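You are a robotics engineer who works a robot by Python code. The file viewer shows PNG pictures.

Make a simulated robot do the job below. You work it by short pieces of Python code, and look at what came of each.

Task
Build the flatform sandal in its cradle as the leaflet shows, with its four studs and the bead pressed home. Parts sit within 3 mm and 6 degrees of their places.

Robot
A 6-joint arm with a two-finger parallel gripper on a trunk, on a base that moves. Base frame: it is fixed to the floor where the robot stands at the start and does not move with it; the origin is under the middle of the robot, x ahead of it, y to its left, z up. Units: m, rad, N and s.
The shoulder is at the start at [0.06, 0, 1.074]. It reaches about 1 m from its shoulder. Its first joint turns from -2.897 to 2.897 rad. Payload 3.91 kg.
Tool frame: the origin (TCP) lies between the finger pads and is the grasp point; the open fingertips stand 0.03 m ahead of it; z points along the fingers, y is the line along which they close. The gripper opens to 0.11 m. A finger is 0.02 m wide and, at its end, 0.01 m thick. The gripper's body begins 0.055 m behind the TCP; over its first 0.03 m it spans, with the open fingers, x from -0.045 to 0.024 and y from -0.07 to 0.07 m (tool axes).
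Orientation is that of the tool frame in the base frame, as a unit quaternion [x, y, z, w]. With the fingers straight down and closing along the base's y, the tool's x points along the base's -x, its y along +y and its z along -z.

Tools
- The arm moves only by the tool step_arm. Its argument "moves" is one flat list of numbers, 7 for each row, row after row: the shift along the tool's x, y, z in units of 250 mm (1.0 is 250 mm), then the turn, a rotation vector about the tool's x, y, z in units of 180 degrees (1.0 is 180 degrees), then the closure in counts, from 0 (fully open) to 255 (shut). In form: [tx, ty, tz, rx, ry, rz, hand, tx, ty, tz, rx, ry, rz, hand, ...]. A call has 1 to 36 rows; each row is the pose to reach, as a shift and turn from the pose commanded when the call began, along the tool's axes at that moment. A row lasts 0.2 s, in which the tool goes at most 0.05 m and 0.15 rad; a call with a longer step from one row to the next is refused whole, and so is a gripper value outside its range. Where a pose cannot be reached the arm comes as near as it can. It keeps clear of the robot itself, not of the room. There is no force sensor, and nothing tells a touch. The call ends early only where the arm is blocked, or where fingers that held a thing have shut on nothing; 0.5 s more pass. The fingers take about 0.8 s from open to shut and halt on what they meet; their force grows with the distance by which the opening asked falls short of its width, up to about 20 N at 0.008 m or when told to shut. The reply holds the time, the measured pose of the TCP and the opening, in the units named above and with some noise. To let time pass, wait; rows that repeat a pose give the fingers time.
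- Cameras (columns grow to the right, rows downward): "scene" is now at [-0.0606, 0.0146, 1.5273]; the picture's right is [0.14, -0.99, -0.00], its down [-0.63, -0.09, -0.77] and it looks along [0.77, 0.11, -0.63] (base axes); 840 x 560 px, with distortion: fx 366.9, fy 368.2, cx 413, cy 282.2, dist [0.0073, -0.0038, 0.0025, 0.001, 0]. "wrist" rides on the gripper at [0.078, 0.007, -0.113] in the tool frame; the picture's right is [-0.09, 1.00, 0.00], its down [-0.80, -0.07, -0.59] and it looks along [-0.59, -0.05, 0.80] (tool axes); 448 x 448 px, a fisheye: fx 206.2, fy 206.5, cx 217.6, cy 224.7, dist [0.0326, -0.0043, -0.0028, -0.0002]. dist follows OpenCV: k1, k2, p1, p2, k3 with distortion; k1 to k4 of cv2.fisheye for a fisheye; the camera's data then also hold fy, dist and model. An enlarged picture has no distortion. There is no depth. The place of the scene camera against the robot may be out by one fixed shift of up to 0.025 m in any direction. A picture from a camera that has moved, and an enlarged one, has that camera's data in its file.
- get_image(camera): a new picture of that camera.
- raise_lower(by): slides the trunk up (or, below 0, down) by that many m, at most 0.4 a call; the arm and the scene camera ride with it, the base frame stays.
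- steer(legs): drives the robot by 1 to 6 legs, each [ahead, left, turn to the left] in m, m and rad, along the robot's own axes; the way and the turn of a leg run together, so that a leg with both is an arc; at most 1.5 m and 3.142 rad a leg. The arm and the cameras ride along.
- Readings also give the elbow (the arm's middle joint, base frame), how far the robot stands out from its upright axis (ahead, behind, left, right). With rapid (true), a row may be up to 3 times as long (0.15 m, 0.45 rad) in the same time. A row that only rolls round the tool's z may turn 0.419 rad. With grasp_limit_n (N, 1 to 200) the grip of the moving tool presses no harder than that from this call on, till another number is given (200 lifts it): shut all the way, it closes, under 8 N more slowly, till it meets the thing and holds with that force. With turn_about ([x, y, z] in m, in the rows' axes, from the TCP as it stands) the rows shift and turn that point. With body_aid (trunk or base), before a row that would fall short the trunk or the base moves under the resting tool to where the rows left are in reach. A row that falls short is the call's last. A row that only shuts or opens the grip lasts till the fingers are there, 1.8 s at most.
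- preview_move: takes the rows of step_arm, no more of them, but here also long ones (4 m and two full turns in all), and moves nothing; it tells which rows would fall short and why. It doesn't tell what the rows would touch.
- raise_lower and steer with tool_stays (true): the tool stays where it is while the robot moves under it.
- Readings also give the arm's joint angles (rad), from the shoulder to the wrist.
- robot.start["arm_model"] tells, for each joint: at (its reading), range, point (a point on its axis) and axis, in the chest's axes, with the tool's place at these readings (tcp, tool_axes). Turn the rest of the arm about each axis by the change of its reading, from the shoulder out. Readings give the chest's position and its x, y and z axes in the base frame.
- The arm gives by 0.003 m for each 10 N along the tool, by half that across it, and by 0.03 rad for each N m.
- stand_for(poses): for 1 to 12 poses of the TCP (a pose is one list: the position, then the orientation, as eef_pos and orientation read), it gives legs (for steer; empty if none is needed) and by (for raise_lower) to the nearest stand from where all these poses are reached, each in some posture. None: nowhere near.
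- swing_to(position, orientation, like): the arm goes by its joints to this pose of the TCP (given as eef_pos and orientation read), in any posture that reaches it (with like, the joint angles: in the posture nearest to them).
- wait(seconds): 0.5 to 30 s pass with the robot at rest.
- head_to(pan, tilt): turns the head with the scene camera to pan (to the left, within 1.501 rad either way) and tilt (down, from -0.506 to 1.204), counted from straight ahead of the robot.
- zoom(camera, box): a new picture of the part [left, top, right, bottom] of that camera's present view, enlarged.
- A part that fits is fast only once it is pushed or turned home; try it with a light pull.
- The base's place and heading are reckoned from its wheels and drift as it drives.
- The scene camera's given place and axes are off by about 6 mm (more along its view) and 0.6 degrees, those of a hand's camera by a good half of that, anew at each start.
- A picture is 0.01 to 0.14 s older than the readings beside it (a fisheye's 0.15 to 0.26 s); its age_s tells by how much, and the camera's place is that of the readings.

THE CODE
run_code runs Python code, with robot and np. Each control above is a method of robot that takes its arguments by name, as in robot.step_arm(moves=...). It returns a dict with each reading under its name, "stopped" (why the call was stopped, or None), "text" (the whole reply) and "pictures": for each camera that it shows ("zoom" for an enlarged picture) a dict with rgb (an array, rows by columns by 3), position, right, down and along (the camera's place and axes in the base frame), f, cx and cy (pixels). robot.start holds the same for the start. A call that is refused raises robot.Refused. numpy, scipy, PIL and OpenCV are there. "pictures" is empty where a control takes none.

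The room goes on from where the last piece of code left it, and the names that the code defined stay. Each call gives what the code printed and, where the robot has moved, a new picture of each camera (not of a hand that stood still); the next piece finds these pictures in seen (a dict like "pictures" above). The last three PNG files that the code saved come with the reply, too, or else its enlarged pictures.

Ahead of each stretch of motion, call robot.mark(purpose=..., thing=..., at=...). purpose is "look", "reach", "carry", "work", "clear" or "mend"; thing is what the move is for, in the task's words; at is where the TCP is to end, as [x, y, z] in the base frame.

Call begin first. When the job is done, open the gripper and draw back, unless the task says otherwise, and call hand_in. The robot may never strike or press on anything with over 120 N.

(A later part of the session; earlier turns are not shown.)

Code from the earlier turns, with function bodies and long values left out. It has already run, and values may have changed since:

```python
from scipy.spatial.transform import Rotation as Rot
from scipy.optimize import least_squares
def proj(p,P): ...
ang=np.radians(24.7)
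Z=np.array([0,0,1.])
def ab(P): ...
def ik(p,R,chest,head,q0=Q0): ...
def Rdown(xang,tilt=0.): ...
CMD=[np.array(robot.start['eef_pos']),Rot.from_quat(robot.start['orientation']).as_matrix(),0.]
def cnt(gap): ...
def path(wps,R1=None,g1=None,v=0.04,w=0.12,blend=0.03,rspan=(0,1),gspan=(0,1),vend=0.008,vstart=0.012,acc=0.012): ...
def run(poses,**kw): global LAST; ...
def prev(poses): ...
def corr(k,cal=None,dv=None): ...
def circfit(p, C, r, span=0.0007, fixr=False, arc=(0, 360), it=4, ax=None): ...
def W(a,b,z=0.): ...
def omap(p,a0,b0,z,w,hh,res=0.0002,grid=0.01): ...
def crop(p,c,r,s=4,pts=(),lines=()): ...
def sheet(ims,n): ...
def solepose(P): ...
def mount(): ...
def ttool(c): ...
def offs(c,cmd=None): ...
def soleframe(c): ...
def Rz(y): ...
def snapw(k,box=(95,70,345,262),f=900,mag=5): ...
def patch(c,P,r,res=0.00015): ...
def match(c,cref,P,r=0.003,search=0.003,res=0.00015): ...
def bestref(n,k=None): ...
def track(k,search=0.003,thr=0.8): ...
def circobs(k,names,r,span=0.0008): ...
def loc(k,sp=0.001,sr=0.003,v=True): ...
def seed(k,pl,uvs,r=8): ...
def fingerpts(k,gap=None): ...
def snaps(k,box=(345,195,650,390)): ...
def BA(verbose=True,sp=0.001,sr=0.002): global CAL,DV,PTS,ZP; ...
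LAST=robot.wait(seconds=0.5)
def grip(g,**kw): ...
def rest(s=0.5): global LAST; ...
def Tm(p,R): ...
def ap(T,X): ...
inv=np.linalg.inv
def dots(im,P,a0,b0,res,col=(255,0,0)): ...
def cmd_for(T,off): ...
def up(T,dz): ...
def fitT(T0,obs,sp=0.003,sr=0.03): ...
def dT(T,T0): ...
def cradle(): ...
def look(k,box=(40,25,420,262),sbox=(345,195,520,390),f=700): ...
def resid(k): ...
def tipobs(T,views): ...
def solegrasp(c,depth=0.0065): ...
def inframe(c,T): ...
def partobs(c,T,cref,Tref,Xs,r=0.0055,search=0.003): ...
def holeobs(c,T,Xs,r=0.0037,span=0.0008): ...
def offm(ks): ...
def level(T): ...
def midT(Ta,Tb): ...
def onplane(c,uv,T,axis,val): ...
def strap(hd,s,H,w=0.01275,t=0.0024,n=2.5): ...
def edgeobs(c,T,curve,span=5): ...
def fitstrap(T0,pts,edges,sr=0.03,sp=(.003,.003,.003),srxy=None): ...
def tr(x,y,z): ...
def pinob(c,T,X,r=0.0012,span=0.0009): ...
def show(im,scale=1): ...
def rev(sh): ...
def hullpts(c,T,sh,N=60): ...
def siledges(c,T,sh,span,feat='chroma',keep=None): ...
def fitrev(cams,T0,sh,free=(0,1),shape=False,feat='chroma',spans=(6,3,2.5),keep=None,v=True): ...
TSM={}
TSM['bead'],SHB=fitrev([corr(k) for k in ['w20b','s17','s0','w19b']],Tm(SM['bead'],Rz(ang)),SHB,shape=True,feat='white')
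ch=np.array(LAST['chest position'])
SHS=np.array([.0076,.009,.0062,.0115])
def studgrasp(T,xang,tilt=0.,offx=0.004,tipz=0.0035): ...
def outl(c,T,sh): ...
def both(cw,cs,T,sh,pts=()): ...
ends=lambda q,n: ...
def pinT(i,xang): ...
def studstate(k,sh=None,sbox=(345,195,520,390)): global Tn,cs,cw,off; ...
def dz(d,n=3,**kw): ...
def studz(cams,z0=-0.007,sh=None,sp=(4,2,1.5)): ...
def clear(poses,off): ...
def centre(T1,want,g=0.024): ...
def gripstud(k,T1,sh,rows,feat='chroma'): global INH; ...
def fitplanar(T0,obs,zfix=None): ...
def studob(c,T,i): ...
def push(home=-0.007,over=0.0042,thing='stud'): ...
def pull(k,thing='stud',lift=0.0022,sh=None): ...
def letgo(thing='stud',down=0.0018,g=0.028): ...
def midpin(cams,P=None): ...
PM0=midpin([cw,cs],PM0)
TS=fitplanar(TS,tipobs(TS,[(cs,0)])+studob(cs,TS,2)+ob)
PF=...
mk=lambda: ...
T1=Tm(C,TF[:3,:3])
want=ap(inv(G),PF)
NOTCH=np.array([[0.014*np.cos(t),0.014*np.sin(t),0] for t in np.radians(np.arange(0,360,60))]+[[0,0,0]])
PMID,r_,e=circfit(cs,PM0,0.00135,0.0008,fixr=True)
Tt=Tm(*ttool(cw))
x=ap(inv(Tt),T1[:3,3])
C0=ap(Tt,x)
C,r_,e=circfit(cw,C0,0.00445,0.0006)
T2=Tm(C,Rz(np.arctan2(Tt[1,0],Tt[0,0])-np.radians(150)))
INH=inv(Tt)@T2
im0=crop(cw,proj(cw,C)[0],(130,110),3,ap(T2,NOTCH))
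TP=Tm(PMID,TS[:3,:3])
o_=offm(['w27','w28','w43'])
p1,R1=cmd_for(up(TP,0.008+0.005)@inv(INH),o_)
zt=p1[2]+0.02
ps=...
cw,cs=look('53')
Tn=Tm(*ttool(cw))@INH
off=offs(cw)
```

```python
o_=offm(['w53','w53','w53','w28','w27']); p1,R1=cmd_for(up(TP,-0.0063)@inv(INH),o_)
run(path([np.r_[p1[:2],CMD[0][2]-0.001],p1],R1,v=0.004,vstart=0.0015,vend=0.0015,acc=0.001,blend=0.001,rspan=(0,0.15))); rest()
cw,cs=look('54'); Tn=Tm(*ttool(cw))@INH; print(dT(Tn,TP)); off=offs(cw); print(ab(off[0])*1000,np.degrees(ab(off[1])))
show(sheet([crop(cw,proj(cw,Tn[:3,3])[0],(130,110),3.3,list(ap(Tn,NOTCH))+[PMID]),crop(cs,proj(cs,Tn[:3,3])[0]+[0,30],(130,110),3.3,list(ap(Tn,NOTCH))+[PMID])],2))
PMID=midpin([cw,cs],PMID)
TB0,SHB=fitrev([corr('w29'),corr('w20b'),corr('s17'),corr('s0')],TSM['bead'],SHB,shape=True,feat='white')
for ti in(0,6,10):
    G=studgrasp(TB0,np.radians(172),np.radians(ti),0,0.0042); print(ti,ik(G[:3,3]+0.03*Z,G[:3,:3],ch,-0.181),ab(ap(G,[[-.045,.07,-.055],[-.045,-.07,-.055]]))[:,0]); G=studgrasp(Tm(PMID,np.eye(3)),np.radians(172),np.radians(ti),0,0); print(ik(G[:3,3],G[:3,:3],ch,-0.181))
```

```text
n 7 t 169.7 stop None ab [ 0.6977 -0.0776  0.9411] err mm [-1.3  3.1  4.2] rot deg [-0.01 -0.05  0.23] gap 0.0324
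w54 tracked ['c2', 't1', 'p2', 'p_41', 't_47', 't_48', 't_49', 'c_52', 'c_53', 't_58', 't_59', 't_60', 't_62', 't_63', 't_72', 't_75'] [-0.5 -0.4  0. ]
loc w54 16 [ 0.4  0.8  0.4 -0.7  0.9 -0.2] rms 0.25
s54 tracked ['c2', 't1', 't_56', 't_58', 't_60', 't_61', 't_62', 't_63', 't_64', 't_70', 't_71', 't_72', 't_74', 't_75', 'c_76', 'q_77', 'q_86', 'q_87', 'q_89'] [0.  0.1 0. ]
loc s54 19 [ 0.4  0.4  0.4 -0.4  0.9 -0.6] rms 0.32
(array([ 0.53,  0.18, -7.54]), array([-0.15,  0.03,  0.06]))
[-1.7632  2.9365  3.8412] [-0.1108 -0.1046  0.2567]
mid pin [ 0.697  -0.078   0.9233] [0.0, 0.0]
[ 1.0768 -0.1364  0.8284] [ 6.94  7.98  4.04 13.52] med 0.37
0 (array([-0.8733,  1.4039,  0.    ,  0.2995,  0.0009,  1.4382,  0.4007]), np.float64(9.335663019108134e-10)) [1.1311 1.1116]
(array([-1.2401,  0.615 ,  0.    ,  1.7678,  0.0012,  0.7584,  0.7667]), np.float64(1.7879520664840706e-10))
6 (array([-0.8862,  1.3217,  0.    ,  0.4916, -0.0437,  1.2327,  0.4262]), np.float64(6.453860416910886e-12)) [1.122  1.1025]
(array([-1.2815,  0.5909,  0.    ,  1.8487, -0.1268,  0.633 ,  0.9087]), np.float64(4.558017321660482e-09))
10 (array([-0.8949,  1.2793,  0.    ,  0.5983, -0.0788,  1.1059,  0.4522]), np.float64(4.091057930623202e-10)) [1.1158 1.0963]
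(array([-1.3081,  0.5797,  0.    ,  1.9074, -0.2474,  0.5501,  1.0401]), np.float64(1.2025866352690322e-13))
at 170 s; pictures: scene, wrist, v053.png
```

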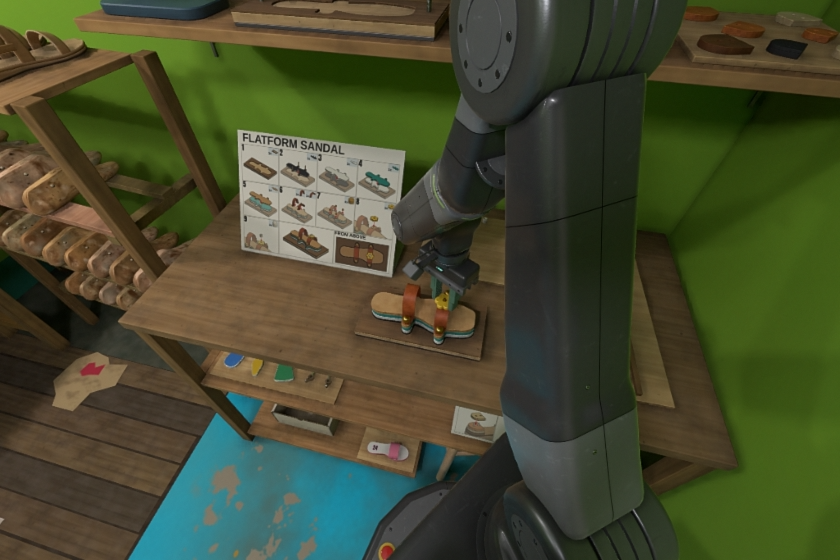

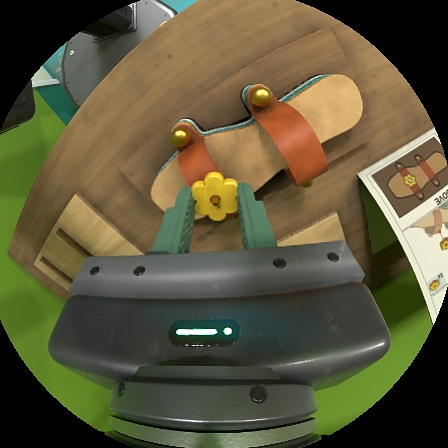

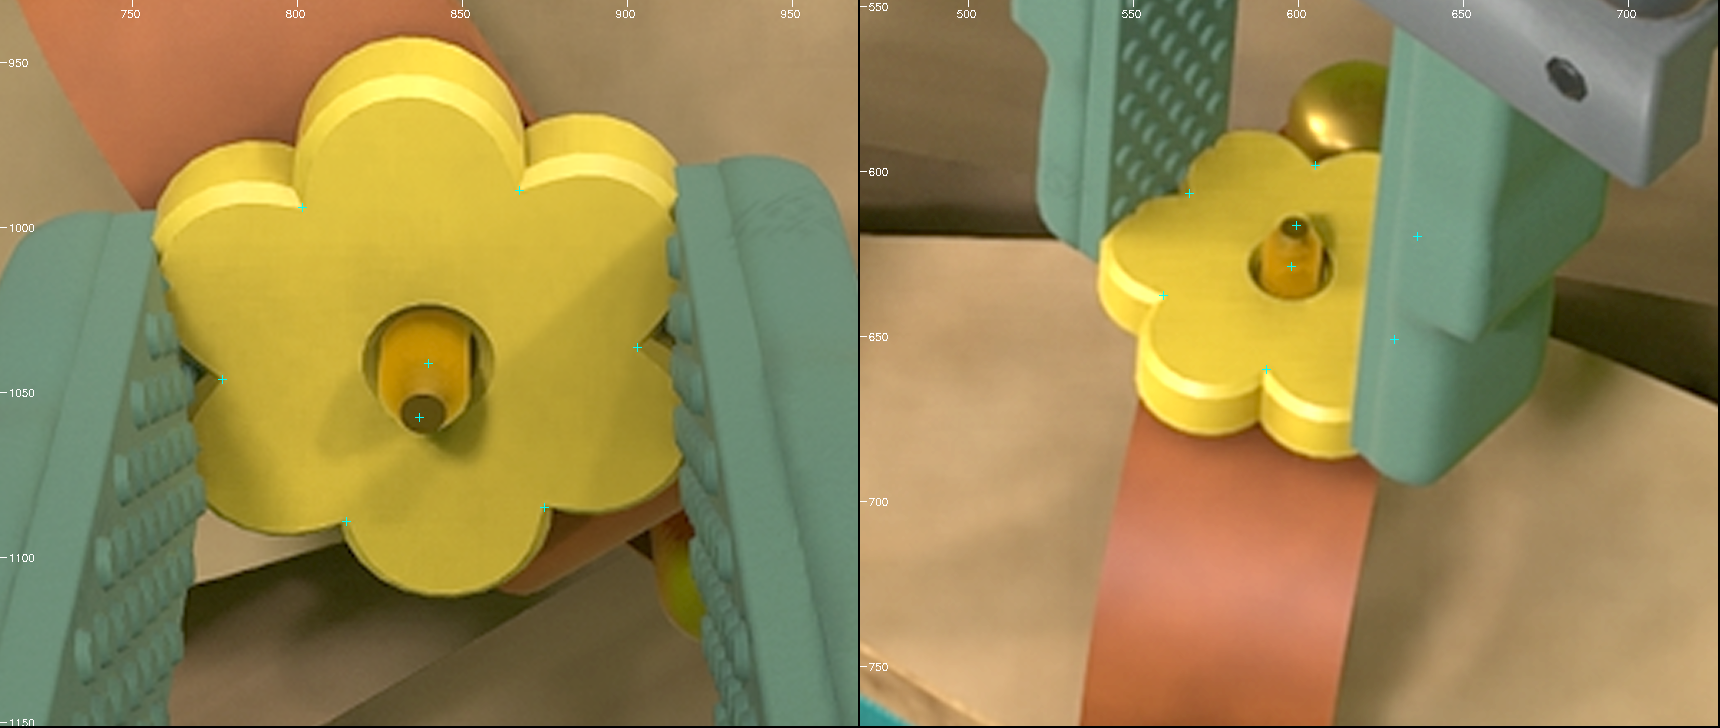

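```python
import inspect
print(CMD, ab(CMD[0]))
print(SHB, ab(TB0[:3,3]))
```

```text
[array([0.6687, 0.2188, 0.9369]), array([[-0.9937,  0.1117, -0.0011],
       [ 0.1117,  0.9937, -0.0039],
       [ 0.0007, -0.004 , -1.    ]]), 255.0] [ 0.699  -0.0806  0.9369]
[0.0069 0.008  0.004  0.0135] [ 1.0768 -0.1364  0.8284]
at 170 s; pictures: none, as the robot has not moved
```

```python
from PIL import Image
r=robot.get_image(camera='scene'); Image.fromarray(r['pictures']['scene']['rgb']).save('a.png')
r=robot.get_image(camera='wrist'); Image.fromarray(r['pictures']['wrist']['rgb']).save('b.png')
G=studgrasp(TB0,np.radians(172),np.radians(4),0,0.0042); print(ab(G[:3,3]))
ot=offm(['w29','w30','w46','w52']); print(ab(ot[0]),np.degrees(ab(ot[1])))
p1,R1=cmd_for(G,ot)
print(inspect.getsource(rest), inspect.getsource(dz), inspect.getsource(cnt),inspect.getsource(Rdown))
print(ab(p1))
```

```text
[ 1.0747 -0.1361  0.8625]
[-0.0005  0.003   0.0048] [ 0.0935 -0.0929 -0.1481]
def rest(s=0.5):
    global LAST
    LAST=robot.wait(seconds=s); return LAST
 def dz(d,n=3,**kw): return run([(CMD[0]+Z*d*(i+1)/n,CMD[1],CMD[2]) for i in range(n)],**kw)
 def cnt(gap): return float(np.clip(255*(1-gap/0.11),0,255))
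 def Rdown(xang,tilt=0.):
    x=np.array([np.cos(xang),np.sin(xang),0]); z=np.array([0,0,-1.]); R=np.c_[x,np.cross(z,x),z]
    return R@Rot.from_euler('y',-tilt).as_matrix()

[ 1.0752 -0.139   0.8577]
at 170 s; pictures: a.png, b.png
```

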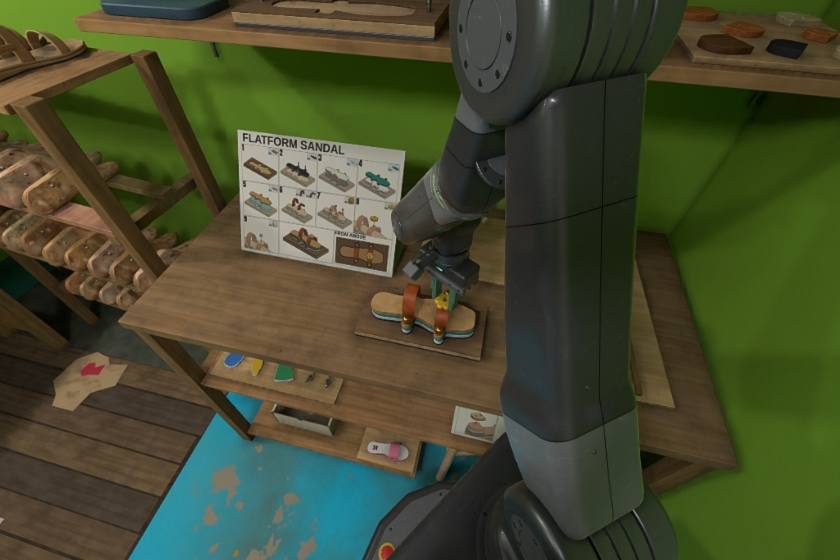

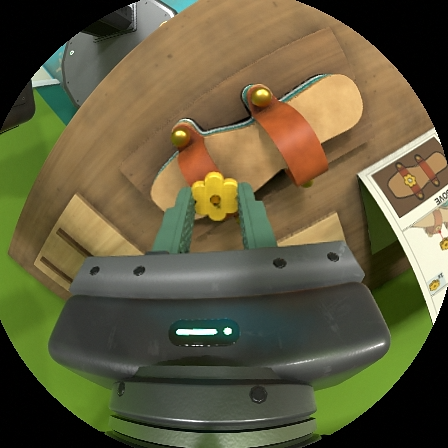

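```python
robot.mark(purpose='clear',thing='flower',at=(CMD[0]+0.004*Z).tolist())
grip(cnt(0.046)); 
cw,cs=look('55',sbox=(345,195,560,390))
show(sheet([crop(cw,proj(cw,PMID)[0],110,3),crop(cs,proj(cs,PMID)[0],110,3)]) if True else None)
a0=ab(CMD[0])
ps=path([W(a0[0],a0[1],0.985),W(1.0752,-0.139,0.93),p1],R1,cnt(0.03),blend=0.035,rspan=(0.08,0.8),gspan=(0.2,0.6),vend=0.005)
print(len(ps)); clear(ps,ot)
for p,R,g in ps: print(np.round(ab(p+ot[0]+0.03*R[:,2]),3),end=' ')
print(prev(ps))
```

```text
n 1 t 171.0 stop None ab [ 0.6965 -0.0783  0.9428] err mm [-2.5  2.3  5.9] rot deg [-0.23 -0.04  0.34] gap 0.046
w55 tracked ['c2', 't1', 'p2', 'p_41', 't_47', 't_48', 'c_52', 'c_53', 't_58', 't_59', 't_60', 't_62', 't_63', 't_72', 't_75'] [-0.4 -0.4  0. ]
loc w55 15 [ 0.3  0.8  0.3 -0.6  0.8 -0.3] rms 0.27
s55 tracked ['c2', 't1', 't_56', 't_60', 't_61', 't_62', 't_63', 't_64', 't_70', 't_71', 't_72', 't_74', 't_75', 'c_76', 'q_77', 'q_86', 'q_87', 'q_89'] [-0.1  0.   0. ]
loc s55 18 [ 0.3  0.4  0.5 -0.3  0.7 -0.8] rms 0.24
Traceback (most recent call last):
  File "code96", line 4, in <module>
    show(sheet([crop(cw,proj(cw,PMID)[0],110,3),crop(cs,proj(cs,PMID)[0],110,3)]) if True else None)
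         ~~~~~^^^^^^^^^^^^^^^^^^^^^^^^^^^^^^^^^^^^^^^^^^^^^^^^^^^^^^^^^^^^^^^^^^^
TypeError: sheet() missing 1 required positional argument: 'n'
at 171 s; pictures: scene, wrist, 2000_zoom.png, 2001_zoom.png, 2002_zoom.png
```

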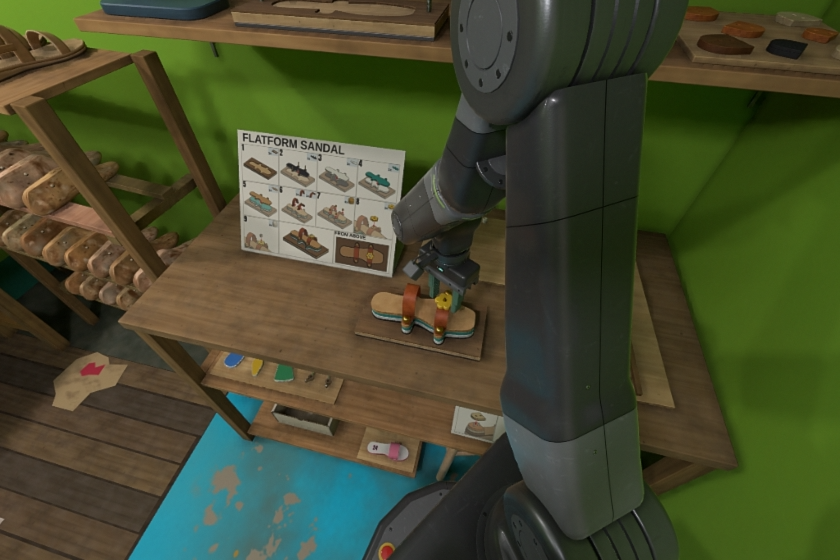

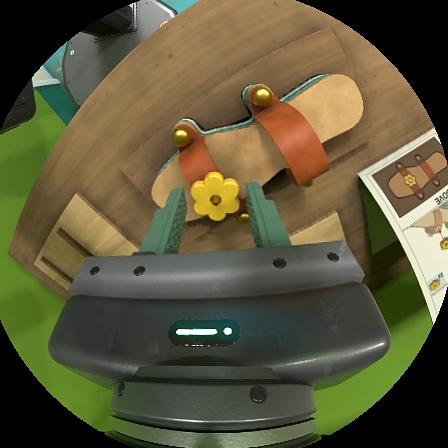

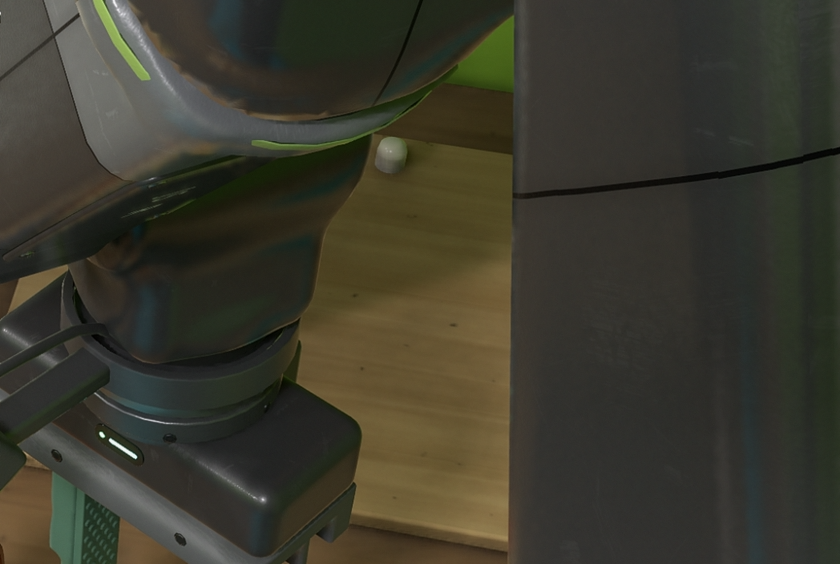

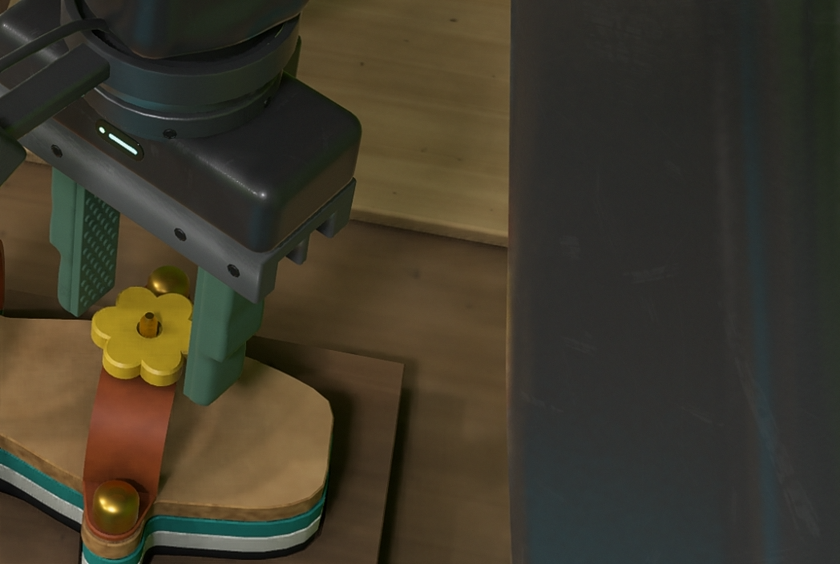

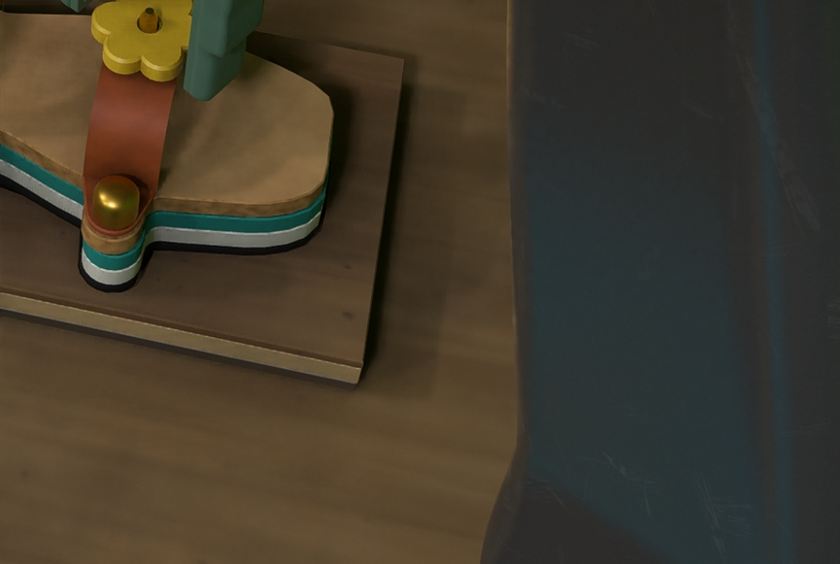

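```python
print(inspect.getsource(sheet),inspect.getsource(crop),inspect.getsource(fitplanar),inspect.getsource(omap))
print(NOTCH)
PM2=midpin([cw,cs],PMID)
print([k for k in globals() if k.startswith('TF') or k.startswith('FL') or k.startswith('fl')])
show(sheet([crop(cw,proj(cw,PMID)[0],130,3),crop(cs,proj(cs,PMID)[0],130,3)],2))
a0=ab(CMD[0])
ps=path([W(a0[0],a0[1],0.985),W(1.0752,-0.139,0.93),p1],R1,cnt(0.03),blend=0.035,rspan=(0.08,0.8),gspan=(0.2,0.6),vend=0.005)
print(len(ps)); clear(ps,ot)
for p,R,g in ps: print(np.round(ab(p+ot[0]+0.03*R[:,2]),3),end=' ')
print(prev(ps))
```

```text
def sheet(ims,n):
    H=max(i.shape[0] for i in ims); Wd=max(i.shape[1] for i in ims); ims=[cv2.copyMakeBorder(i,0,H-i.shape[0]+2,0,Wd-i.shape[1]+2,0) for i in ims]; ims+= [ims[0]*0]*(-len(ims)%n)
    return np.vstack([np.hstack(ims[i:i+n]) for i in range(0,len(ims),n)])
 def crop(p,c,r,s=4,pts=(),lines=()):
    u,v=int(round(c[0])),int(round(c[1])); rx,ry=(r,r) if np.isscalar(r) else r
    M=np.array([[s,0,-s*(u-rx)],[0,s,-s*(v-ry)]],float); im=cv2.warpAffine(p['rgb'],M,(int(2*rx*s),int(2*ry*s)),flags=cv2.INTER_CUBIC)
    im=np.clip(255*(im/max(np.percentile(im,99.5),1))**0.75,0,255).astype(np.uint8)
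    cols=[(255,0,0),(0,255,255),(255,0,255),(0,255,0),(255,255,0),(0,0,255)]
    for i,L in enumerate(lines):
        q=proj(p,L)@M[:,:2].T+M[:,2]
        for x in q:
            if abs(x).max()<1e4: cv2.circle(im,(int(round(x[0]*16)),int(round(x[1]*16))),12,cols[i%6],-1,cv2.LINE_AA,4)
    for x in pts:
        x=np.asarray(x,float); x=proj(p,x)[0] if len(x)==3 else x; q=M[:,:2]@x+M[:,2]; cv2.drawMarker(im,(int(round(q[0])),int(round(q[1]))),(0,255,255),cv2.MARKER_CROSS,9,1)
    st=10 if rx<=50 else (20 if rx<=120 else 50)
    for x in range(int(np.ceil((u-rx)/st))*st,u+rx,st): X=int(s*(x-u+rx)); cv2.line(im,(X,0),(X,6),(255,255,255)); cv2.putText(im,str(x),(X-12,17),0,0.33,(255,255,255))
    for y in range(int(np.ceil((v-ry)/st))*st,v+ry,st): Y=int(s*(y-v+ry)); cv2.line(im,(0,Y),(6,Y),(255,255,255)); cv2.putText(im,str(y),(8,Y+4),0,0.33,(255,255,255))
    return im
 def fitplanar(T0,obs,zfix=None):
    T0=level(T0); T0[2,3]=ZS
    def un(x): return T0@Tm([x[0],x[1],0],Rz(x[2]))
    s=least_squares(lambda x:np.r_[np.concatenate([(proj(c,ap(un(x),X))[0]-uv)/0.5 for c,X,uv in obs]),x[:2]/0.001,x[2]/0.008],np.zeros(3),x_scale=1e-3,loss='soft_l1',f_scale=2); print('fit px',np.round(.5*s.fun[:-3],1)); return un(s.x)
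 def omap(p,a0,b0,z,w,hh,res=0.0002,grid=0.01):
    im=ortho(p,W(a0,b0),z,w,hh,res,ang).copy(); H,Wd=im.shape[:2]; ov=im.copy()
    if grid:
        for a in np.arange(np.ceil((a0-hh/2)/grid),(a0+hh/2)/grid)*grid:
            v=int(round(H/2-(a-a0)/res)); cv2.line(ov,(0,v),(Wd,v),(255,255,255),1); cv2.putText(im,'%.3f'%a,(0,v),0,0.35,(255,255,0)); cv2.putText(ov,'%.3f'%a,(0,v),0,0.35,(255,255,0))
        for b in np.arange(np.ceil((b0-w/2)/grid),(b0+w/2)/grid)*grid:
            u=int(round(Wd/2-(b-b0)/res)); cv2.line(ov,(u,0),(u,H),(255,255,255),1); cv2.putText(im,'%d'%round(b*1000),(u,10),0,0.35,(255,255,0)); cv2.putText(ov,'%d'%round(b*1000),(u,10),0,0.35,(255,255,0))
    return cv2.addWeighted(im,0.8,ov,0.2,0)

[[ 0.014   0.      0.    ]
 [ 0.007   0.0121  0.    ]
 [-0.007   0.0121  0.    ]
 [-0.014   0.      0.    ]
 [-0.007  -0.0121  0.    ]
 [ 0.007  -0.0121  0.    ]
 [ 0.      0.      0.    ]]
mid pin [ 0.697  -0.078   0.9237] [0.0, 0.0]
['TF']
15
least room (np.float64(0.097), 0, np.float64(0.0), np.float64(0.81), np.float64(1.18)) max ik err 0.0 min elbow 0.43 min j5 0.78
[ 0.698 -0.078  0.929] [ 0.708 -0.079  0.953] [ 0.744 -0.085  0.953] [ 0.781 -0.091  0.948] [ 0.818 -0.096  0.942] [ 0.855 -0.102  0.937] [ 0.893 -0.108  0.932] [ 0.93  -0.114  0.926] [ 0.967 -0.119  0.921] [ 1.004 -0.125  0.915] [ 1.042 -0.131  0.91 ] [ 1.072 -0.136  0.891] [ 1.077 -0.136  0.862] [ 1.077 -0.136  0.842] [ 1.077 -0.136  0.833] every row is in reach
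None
at 171 s; pictures: scene, wrist, v054.png
```

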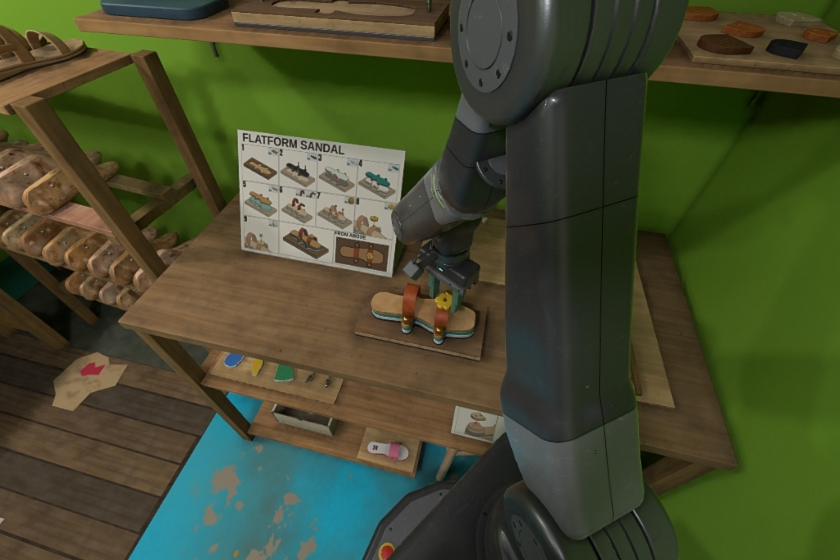

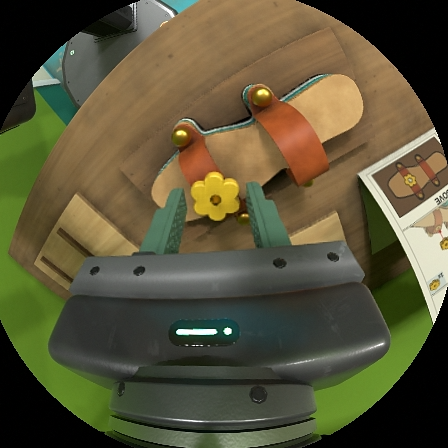

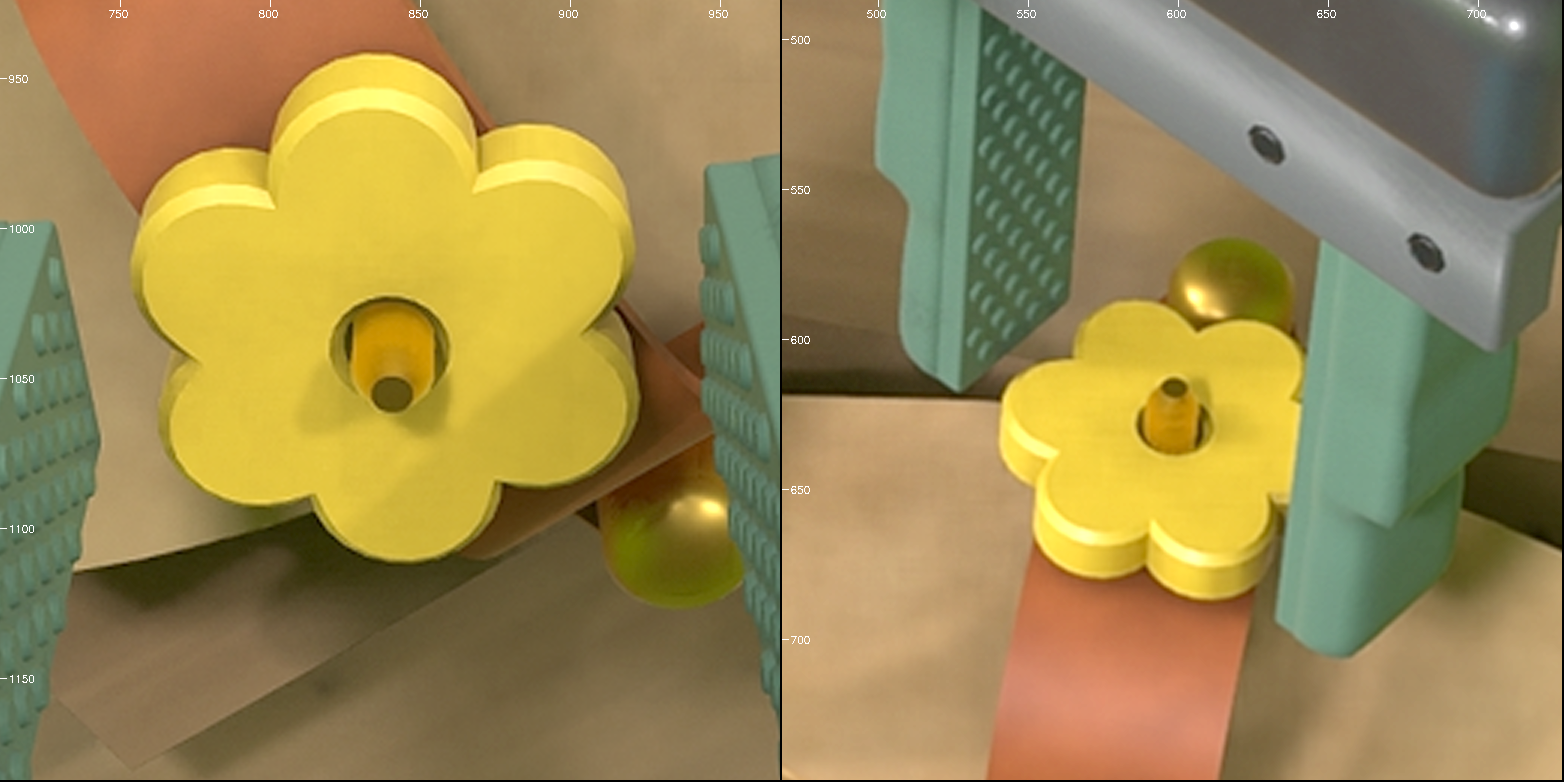

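```python
c0=np.round(proj(cw,PMID)[0]); uv=np.array([(275,209),(472,194),(582,335),(495,482),(318,493),(203,360),(390,347)])/3+c0-130
def flfit(c,uv,T0,free=(0,1,2,5)):
    N0=proj(c,ap(T0,NOTCH)); idx=[int(np.argmin(np.linalg.norm(N0-u,axis=1))) for u in uv]
    def un(x): d=np.zeros(6); d[list(free)]=x; return T0@Tm(d[:3],Rot.from_rotvec(d[3:]).as_matrix())
    s=least_squares(lambda x:(proj(c,ap(un(x),NOTCH[idx]))-uv).ravel(),np.zeros(len(free)),x_scale=1e-3); print(idx,np.round(s.fun,1)); return un(s.x)
TFT=Tm(PMID-0.0072*Z,TS[:3,:3]); TF1=flfit(cw,uv,TFT); print(dT(TF1,TFT))
robot.mark(purpose='reach',thing='bead',at=G[:3,3].tolist())
run(ps); rest()
cw,_=look('56',sbox=None)
T1,_=fitrev([cw],TB0,SHB,feat='white'); want=ap(inv(G),TB0[:3,3]); rows=centre(T1,want)
print('tool',ab(ttool(cw)[0]))
show(crop(cw,proj(cw,T1[:3,3]+.004*Z)[0],120,3,lines=[outl(cw,T1,SHB)]))
```

```text
[3, 2, 1, 0, 5, 4, 6] [ 0.4 -0.5  0.5 -0.7 -0.7  0.1  0.2 -0.8 -0.8 -0.2  0.1  1.2  0.2  0.8]
(array([ 0.53, -0.52,  0.07]), array([0., 0., 0.]))
n 15 t 175.0 stop None ab [ 1.0741 -0.1372  0.8622] err mm [-1.2  1.9  4.5] rot deg [-0.11 -0.13 -0.06] gap 0.0313
w56 tracked ['p_42', 'p_43', 'q_78', 'q_79', 'p_80', 'q_81', 'q_82', 'q_84', 'q_85', 'q_86', 'q_87', 'q_89'] [ 0.1 -0.7  0. ]
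loc w56 12 [ 0.6  0.9 -0.3 -2.5  4.9 -2.1] rms 1.01
[ 1.0767 -0.1362  0.8284] [ 6.94  7.98  4.04 13.52] med 0.18
shift [1.041  0.5443 0.3803]
tool [ 1.0737 -0.1363  0.8622]
at 176 s; pictures: scene, wrist, v055.png
```

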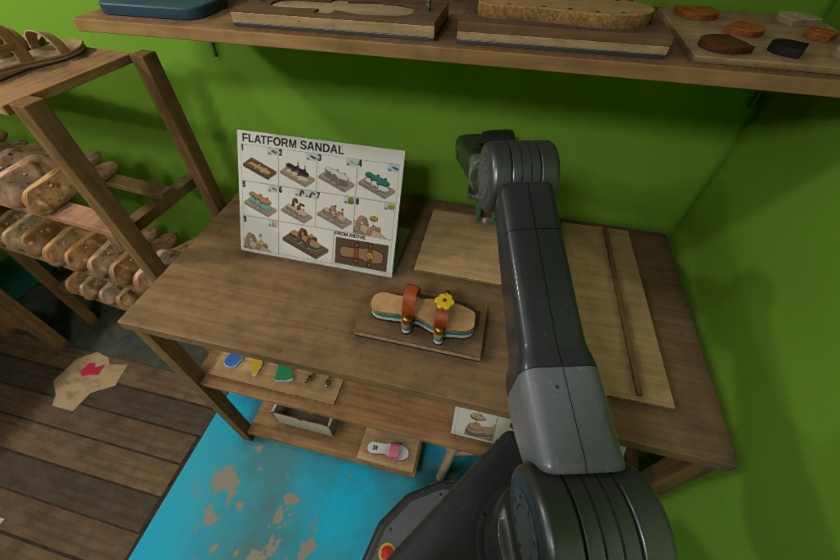

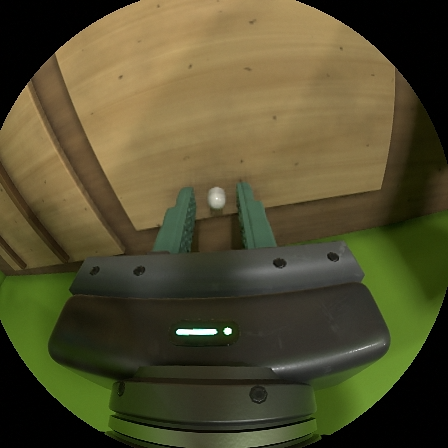

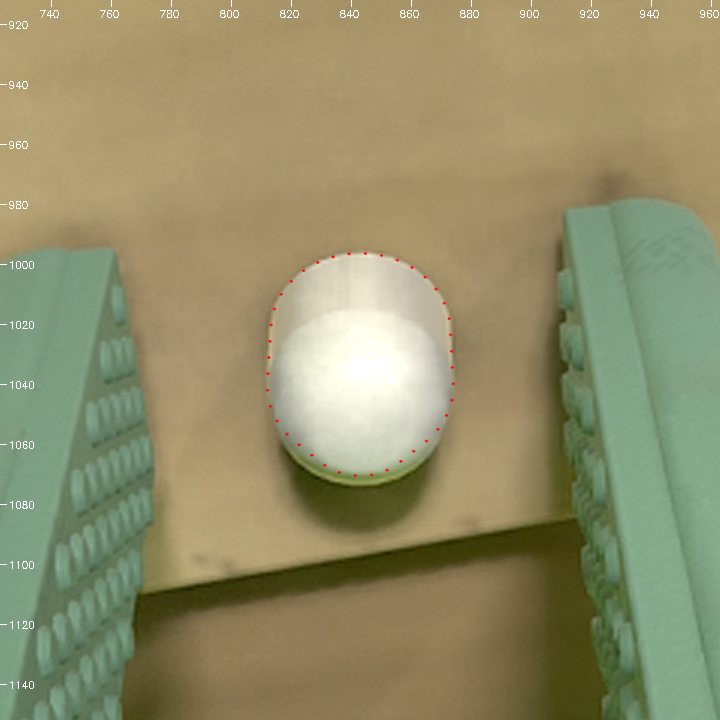

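```python
print(SHS*1000); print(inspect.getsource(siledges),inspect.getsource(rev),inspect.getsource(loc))
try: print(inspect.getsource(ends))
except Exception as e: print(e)
Ta,_=fitrev([cw],T1,SHS,feat='any',spans=(3,2,1.5))
Tb,shb=fitrev([cw],Ta,SHS,feat='any',spans=(2,2,1.5),shape=True)
show(sheet([crop(cw,proj(cw,T1[:3,3]+.004*Z)[0],60,6,lines=[outl(cw,Ta,SHS)]),crop(cw,proj(cw,T1[:3,3]+.004*Z)[0],60,6,lines=[outl(cw,Tb,shb)])],2))
print(ab(offs(cw)[0]),np.degrees(ab(offs(cw)[1])))
```

```text
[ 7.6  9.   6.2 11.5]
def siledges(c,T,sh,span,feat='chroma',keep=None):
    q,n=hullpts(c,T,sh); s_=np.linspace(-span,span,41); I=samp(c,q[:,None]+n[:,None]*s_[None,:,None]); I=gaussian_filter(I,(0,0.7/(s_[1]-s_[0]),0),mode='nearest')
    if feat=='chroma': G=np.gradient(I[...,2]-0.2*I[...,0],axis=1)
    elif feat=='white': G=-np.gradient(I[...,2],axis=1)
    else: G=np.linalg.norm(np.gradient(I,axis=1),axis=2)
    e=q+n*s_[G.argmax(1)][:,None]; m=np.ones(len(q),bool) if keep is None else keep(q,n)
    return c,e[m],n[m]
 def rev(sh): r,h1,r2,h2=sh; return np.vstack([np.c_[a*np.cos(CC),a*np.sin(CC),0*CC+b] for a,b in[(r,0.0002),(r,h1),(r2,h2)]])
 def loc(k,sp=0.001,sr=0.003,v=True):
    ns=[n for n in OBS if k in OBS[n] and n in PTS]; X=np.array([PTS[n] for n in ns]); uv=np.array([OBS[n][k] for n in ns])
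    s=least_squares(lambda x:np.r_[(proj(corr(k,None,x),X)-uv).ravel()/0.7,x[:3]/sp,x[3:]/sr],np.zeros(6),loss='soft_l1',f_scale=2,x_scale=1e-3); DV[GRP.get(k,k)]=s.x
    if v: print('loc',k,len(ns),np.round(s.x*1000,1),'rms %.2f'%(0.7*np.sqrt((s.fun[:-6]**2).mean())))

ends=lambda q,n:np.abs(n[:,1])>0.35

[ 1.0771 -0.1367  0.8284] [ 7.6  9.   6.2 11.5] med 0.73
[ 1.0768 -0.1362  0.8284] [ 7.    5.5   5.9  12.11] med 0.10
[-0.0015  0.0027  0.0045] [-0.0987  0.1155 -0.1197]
at 176 s; pictures: v056.png
```

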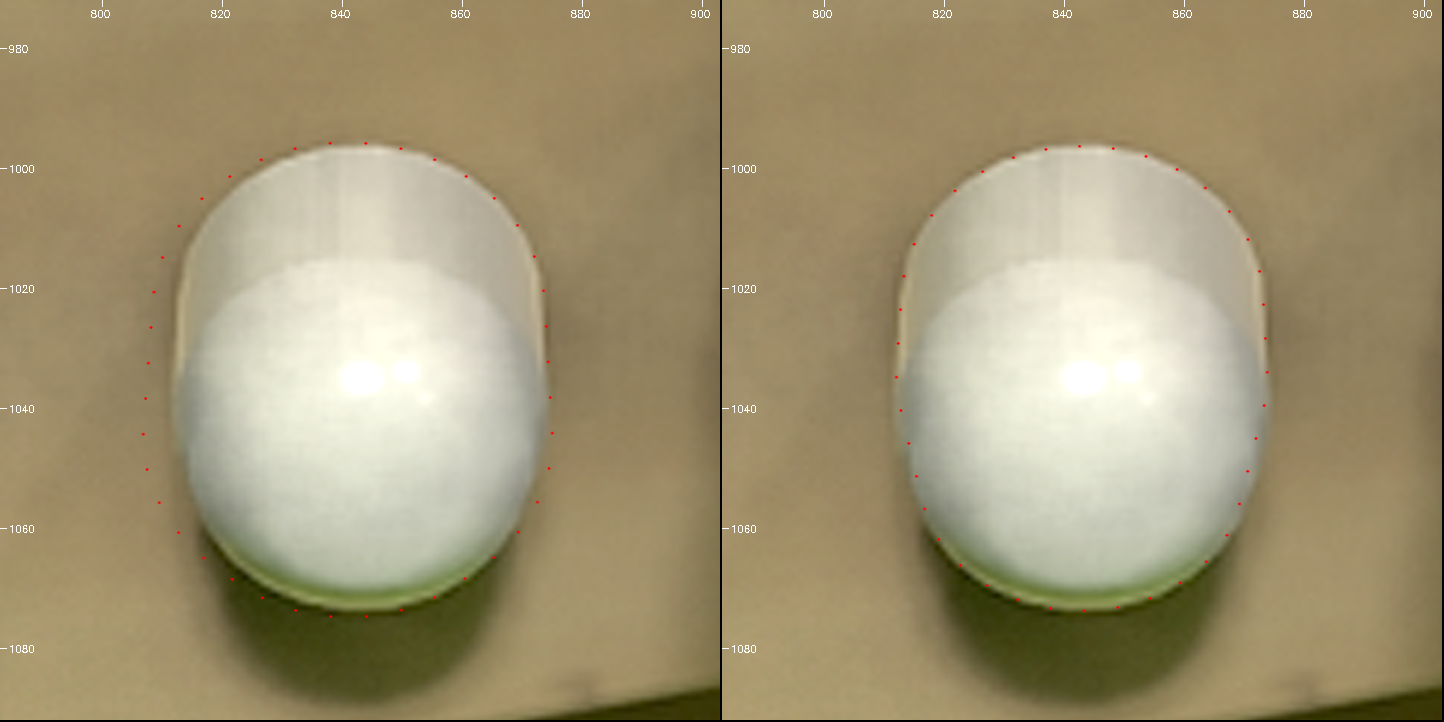

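```python
SHB=np.array([0.007,0.0078,0.0059,0.0120])
T1,_=fitrev([cw],Tb,SHB,feat='any',spans=(2,2,1.5))
rows=centre(T1,want); rows=[(np.r_[p[:2],CMD[0][2]],R,g) for p,R,g in rows]
cw,T2=gripstud('57',T1,SHB,rows,feat='any')
print(ab(T2[:3,3]),ab(ttool(cw)[0]), ab(offs(cw)[0]),np.degrees(ab(offs(cw)[1])))
```

```text
[ 1.0768 -0.1362  0.8284] [ 7.   7.8  5.9 12. ] med 0.13
shift [1.1366 0.5049 0.3803]
n 2 t 176.4 stop None ab [ 1.0756 -0.1367  0.8632] err mm [-0.8  1.9  5.5] rot deg [-0.12 -0.02 -0.06] gap 0.0126
w57 tracked ['p_42', 'p_43', 'q_78', 'q_79', 'p_80', 'q_81', 'q_82', 'q_84', 'q_85', 'q_86', 'q_87', 'q_89'] [0.5 0.3 0. ]
loc w57 12 [ 0.3  0.2 -0.2 -4.3  3.9 -1.8] rms 0.98
[ 1.077  -0.1365  0.8284] [ 7.   7.8  5.9 12. ] med 0.32
in tool [0.0003 0.     0.0346] gap 0.0126
[ 1.077  -0.1365  0.8284] [ 1.0751 -0.1361  0.8629] [-0.0013  0.0024  0.0052] [-0.1114  0.1685 -0.1194]
at 177 s; pictures: scene, wrist, v057.png
```

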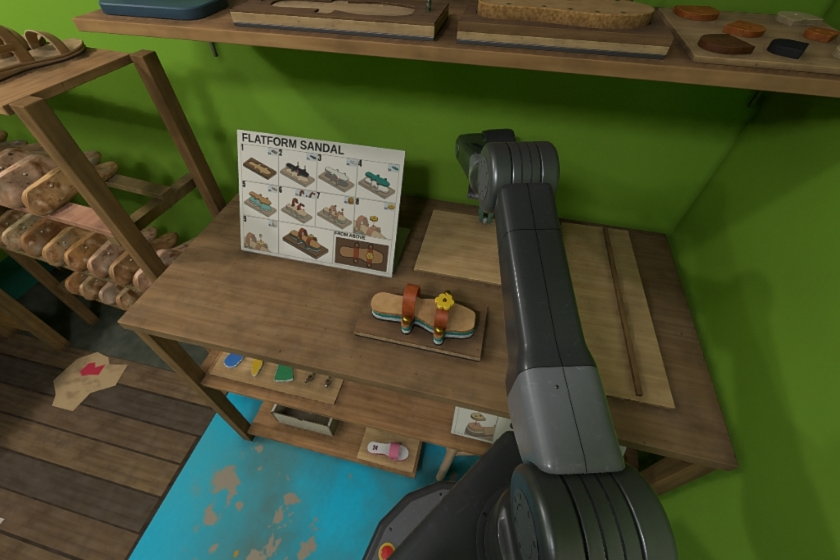

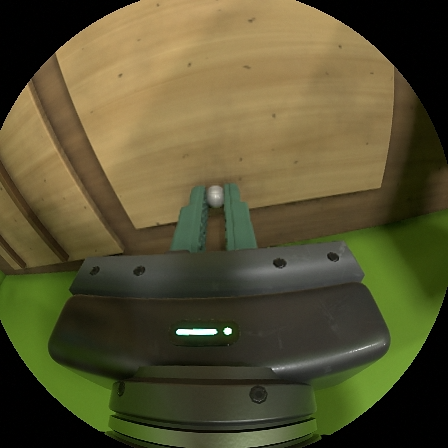

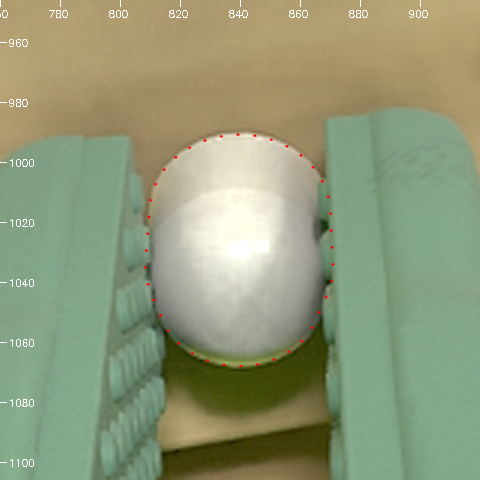

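```python
snaps('s57',(345,195,520,390)); track('s57',0.003,0.75); loc('s57'); cs=corr('s57')
print('pin',ab(circfit(cs,PMID,0.00135,0.0008,fixr=True)[0]),ab(circfit(corr('s55'),PMID,0.00135,0.0008,fixr=True)[0]),ab(PMID),ab(PM2))
PB=(PMID+PM2)/2
TP=Tm(PB,Rz(ang+np.radians(170)))
ob=offm(['w53','w54','w55','w27','w28']); print(ab(ob[0]),np.degrees(ab(ob[1])))
for k in ['w53','w54','w55','w27','w28']: print(k,ab(offs(corr(k))[0])*1000)
H=up(TP,0.005)@inv(INH); p1,R1=cmd_for(H,ob); a0=ab(CMD[0]); a1=ab(p1); print(a0,a1)
ps=path([W(a0[0]-0.003,a0[1],0.91),W(a1[0],a1[1],a1[2]+0.04),p1],R1,blend=0.035,rspan=(0.1,0.8),vend=0.004)
print(len(ps)); clear(ps,ob)
for p,R,g in ps: print(np.round(ab(p+ob[0]+0.0346*R[:,2]),3),end=' ')
prev(ps)
show(crop(cs,proj(cs,PMID)[0],80,5,pts=list(ap(TF1,NOTCH))))
```

```text
s57 tracked ['c2', 't1', 't_56', 't_58', 't_59', 't_60', 't_61', 't_62', 't_63', 't_64', 'q_66', 'q_67', 'q_68', 'q_69', 't_70', 't_71', 't_72', 't_74', 't_75', 'c_76', 'q_77', 'q_78', 'q_79', 'q_81', 'q_82', 'q_84', 'q_85', 'q_86', 'q_87', 'q_88'] [0.1 0.1 0. ]
loc s57 30 [ 0.   0.2 -0.1  0.1  0.3 -0.8] rms 0.29
pin [ 0.6971 -0.0781  0.9233] [ 0.6973 -0.0781  0.9233] [ 0.697  -0.078   0.9233] [ 0.697  -0.078   0.9237]
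[-0.0019  0.0028  0.0045] [ 0.0014 -0.1255  0.2203]
w53 [-2.8372  2.4971  5.4724]
w54 [-1.7632  2.9365  3.8412]
w55 [-1.9435  2.4242  4.3192]
w27 [-1.9978  2.9116  3.9793]
w28 [-1.0375  3.0894  5.0305]
[ 1.0764 -0.1385  0.8577] [ 0.697  -0.0803  0.9585]
14
least room (np.float64(0.09), 0, np.float64(0.0), np.float64(0.87), np.float64(1.12)) max ik err 0.0 min elbow 0.44 min j5 0.72
[ 1.076 -0.136  0.846] [ 1.067 -0.135  0.874] [ 1.033 -0.13   0.89 ] [ 0.995 -0.124  0.898] [ 0.957 -0.118  0.907] [ 0.919 -0.112  0.916] [ 0.881 -0.106  0.925] [ 0.843 -0.101  0.934] [ 0.805 -0.095  0.943] [ 0.767 -0.089  0.952] [ 0.729 -0.083  0.961] [ 0.699 -0.078  0.957] [ 0.697 -0.078  0.937] [ 0.697 -0.078  0.928] every row is in reach
at 177 s; pictures: scene, wrist, v058.png
```

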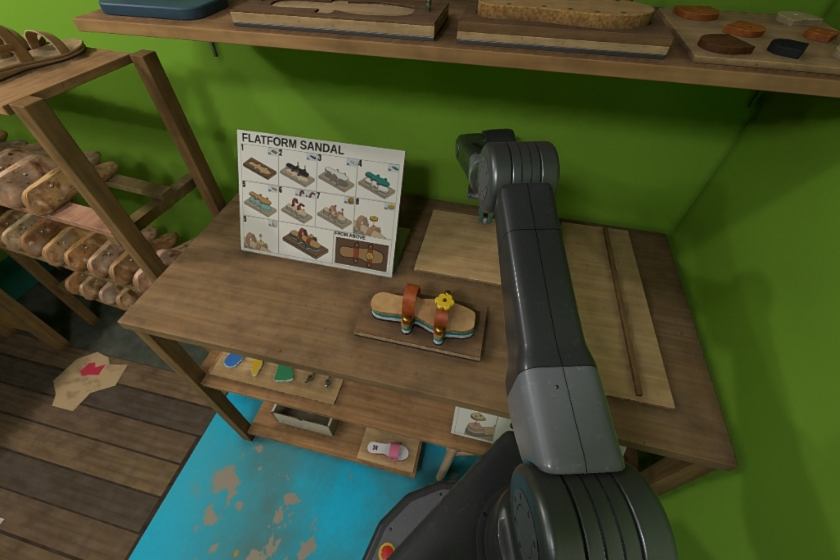

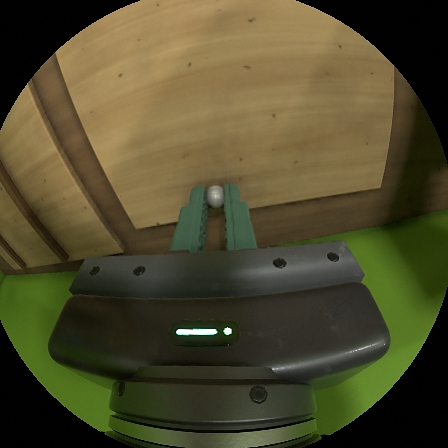

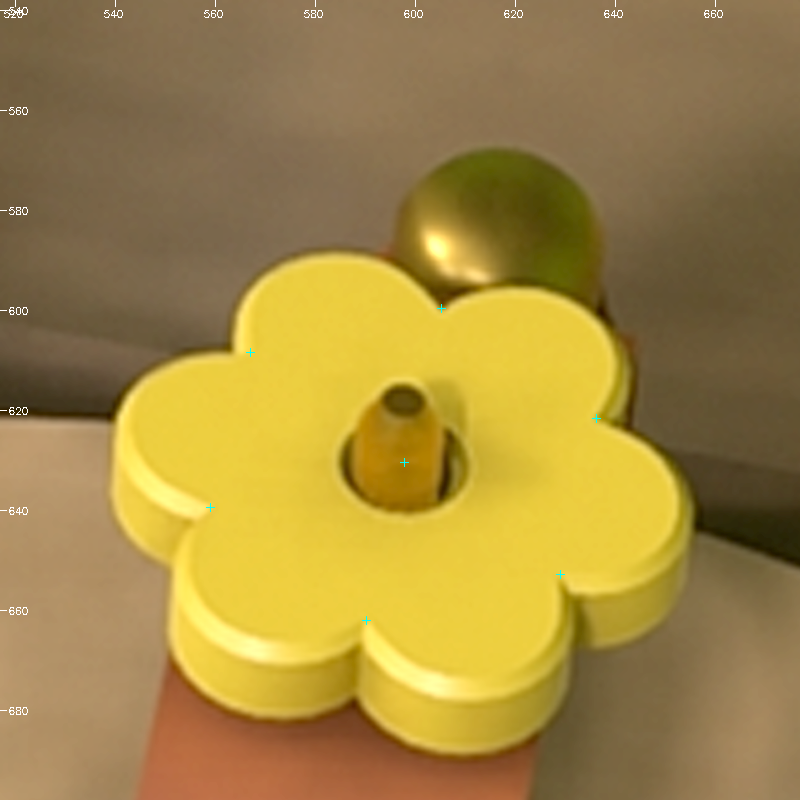

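```python
robot.mark(purpose='carry',thing='bead',at=H[:3,3].tolist())
run(ps); rest()
cw,cs=look('58'); Tn=Tm(*ttool(cw))@INH; print('bead by hand',dT(Tn,TP)); off=offs(cw); print('off',ab(off[0])*1000,np.degrees(ab(off[1])))
def views(T,sh=None,r=85,s=4.5):
    sh=SHB if sh is None else sh
    show(sheet([crop(c,proj(c,PB)[0],r,s,pts=list(ap(TF1,NOTCH[:6])),lines=[outl(c,T,sh)]) for c in (cw,cs)],2))
views(Tn)
```

```text
n 14 t 180.8 stop None ab [ 0.6974 -0.0771  0.9629] err mm [0.4 3.3 4.4] rot deg [ 0.17 -0.23  0.14] gap 0.0126
w58 tracked ['c2', 't1', 't2', 'p1', 'p2', 'p_41', 'p_45', 't_47', 't_48', 't_49', 'c_53', 't_56', 't_58', 't_59', 't_60', 't_62', 't_70', 't_71', 't_72', 't_75', 'c_76'] [-0.8 -1.3  0. ]
loc w58 21 [ 0.4  1.2 -0.1  0.9  0.5 -1. ] rms 0.31
s58 tracked ['c2', 't1', 't_56', 't_60', 't_61', 't_62', 't_63', 't_64', 't_70', 't_71', 't_72', 't_74', 't_75', 'c_76', 'q_77', 'q_81', 'q_82', 'q_86', 'q_87', 'q_89'] [0.  0.1 0. ]
loc s58 20 [ 0.2  0.1  0.2 -0.   0.6 -0.7] rms 0.17
bead by hand (array([1.25, 0.82, 5.12]), array([ 0.13, -0.12, -0.14]))
off [-0.7372  3.5153  4.6439] [ 0.1349 -0.2449  0.0812]
at 181 s; pictures: scene, wrist, v059.png
```

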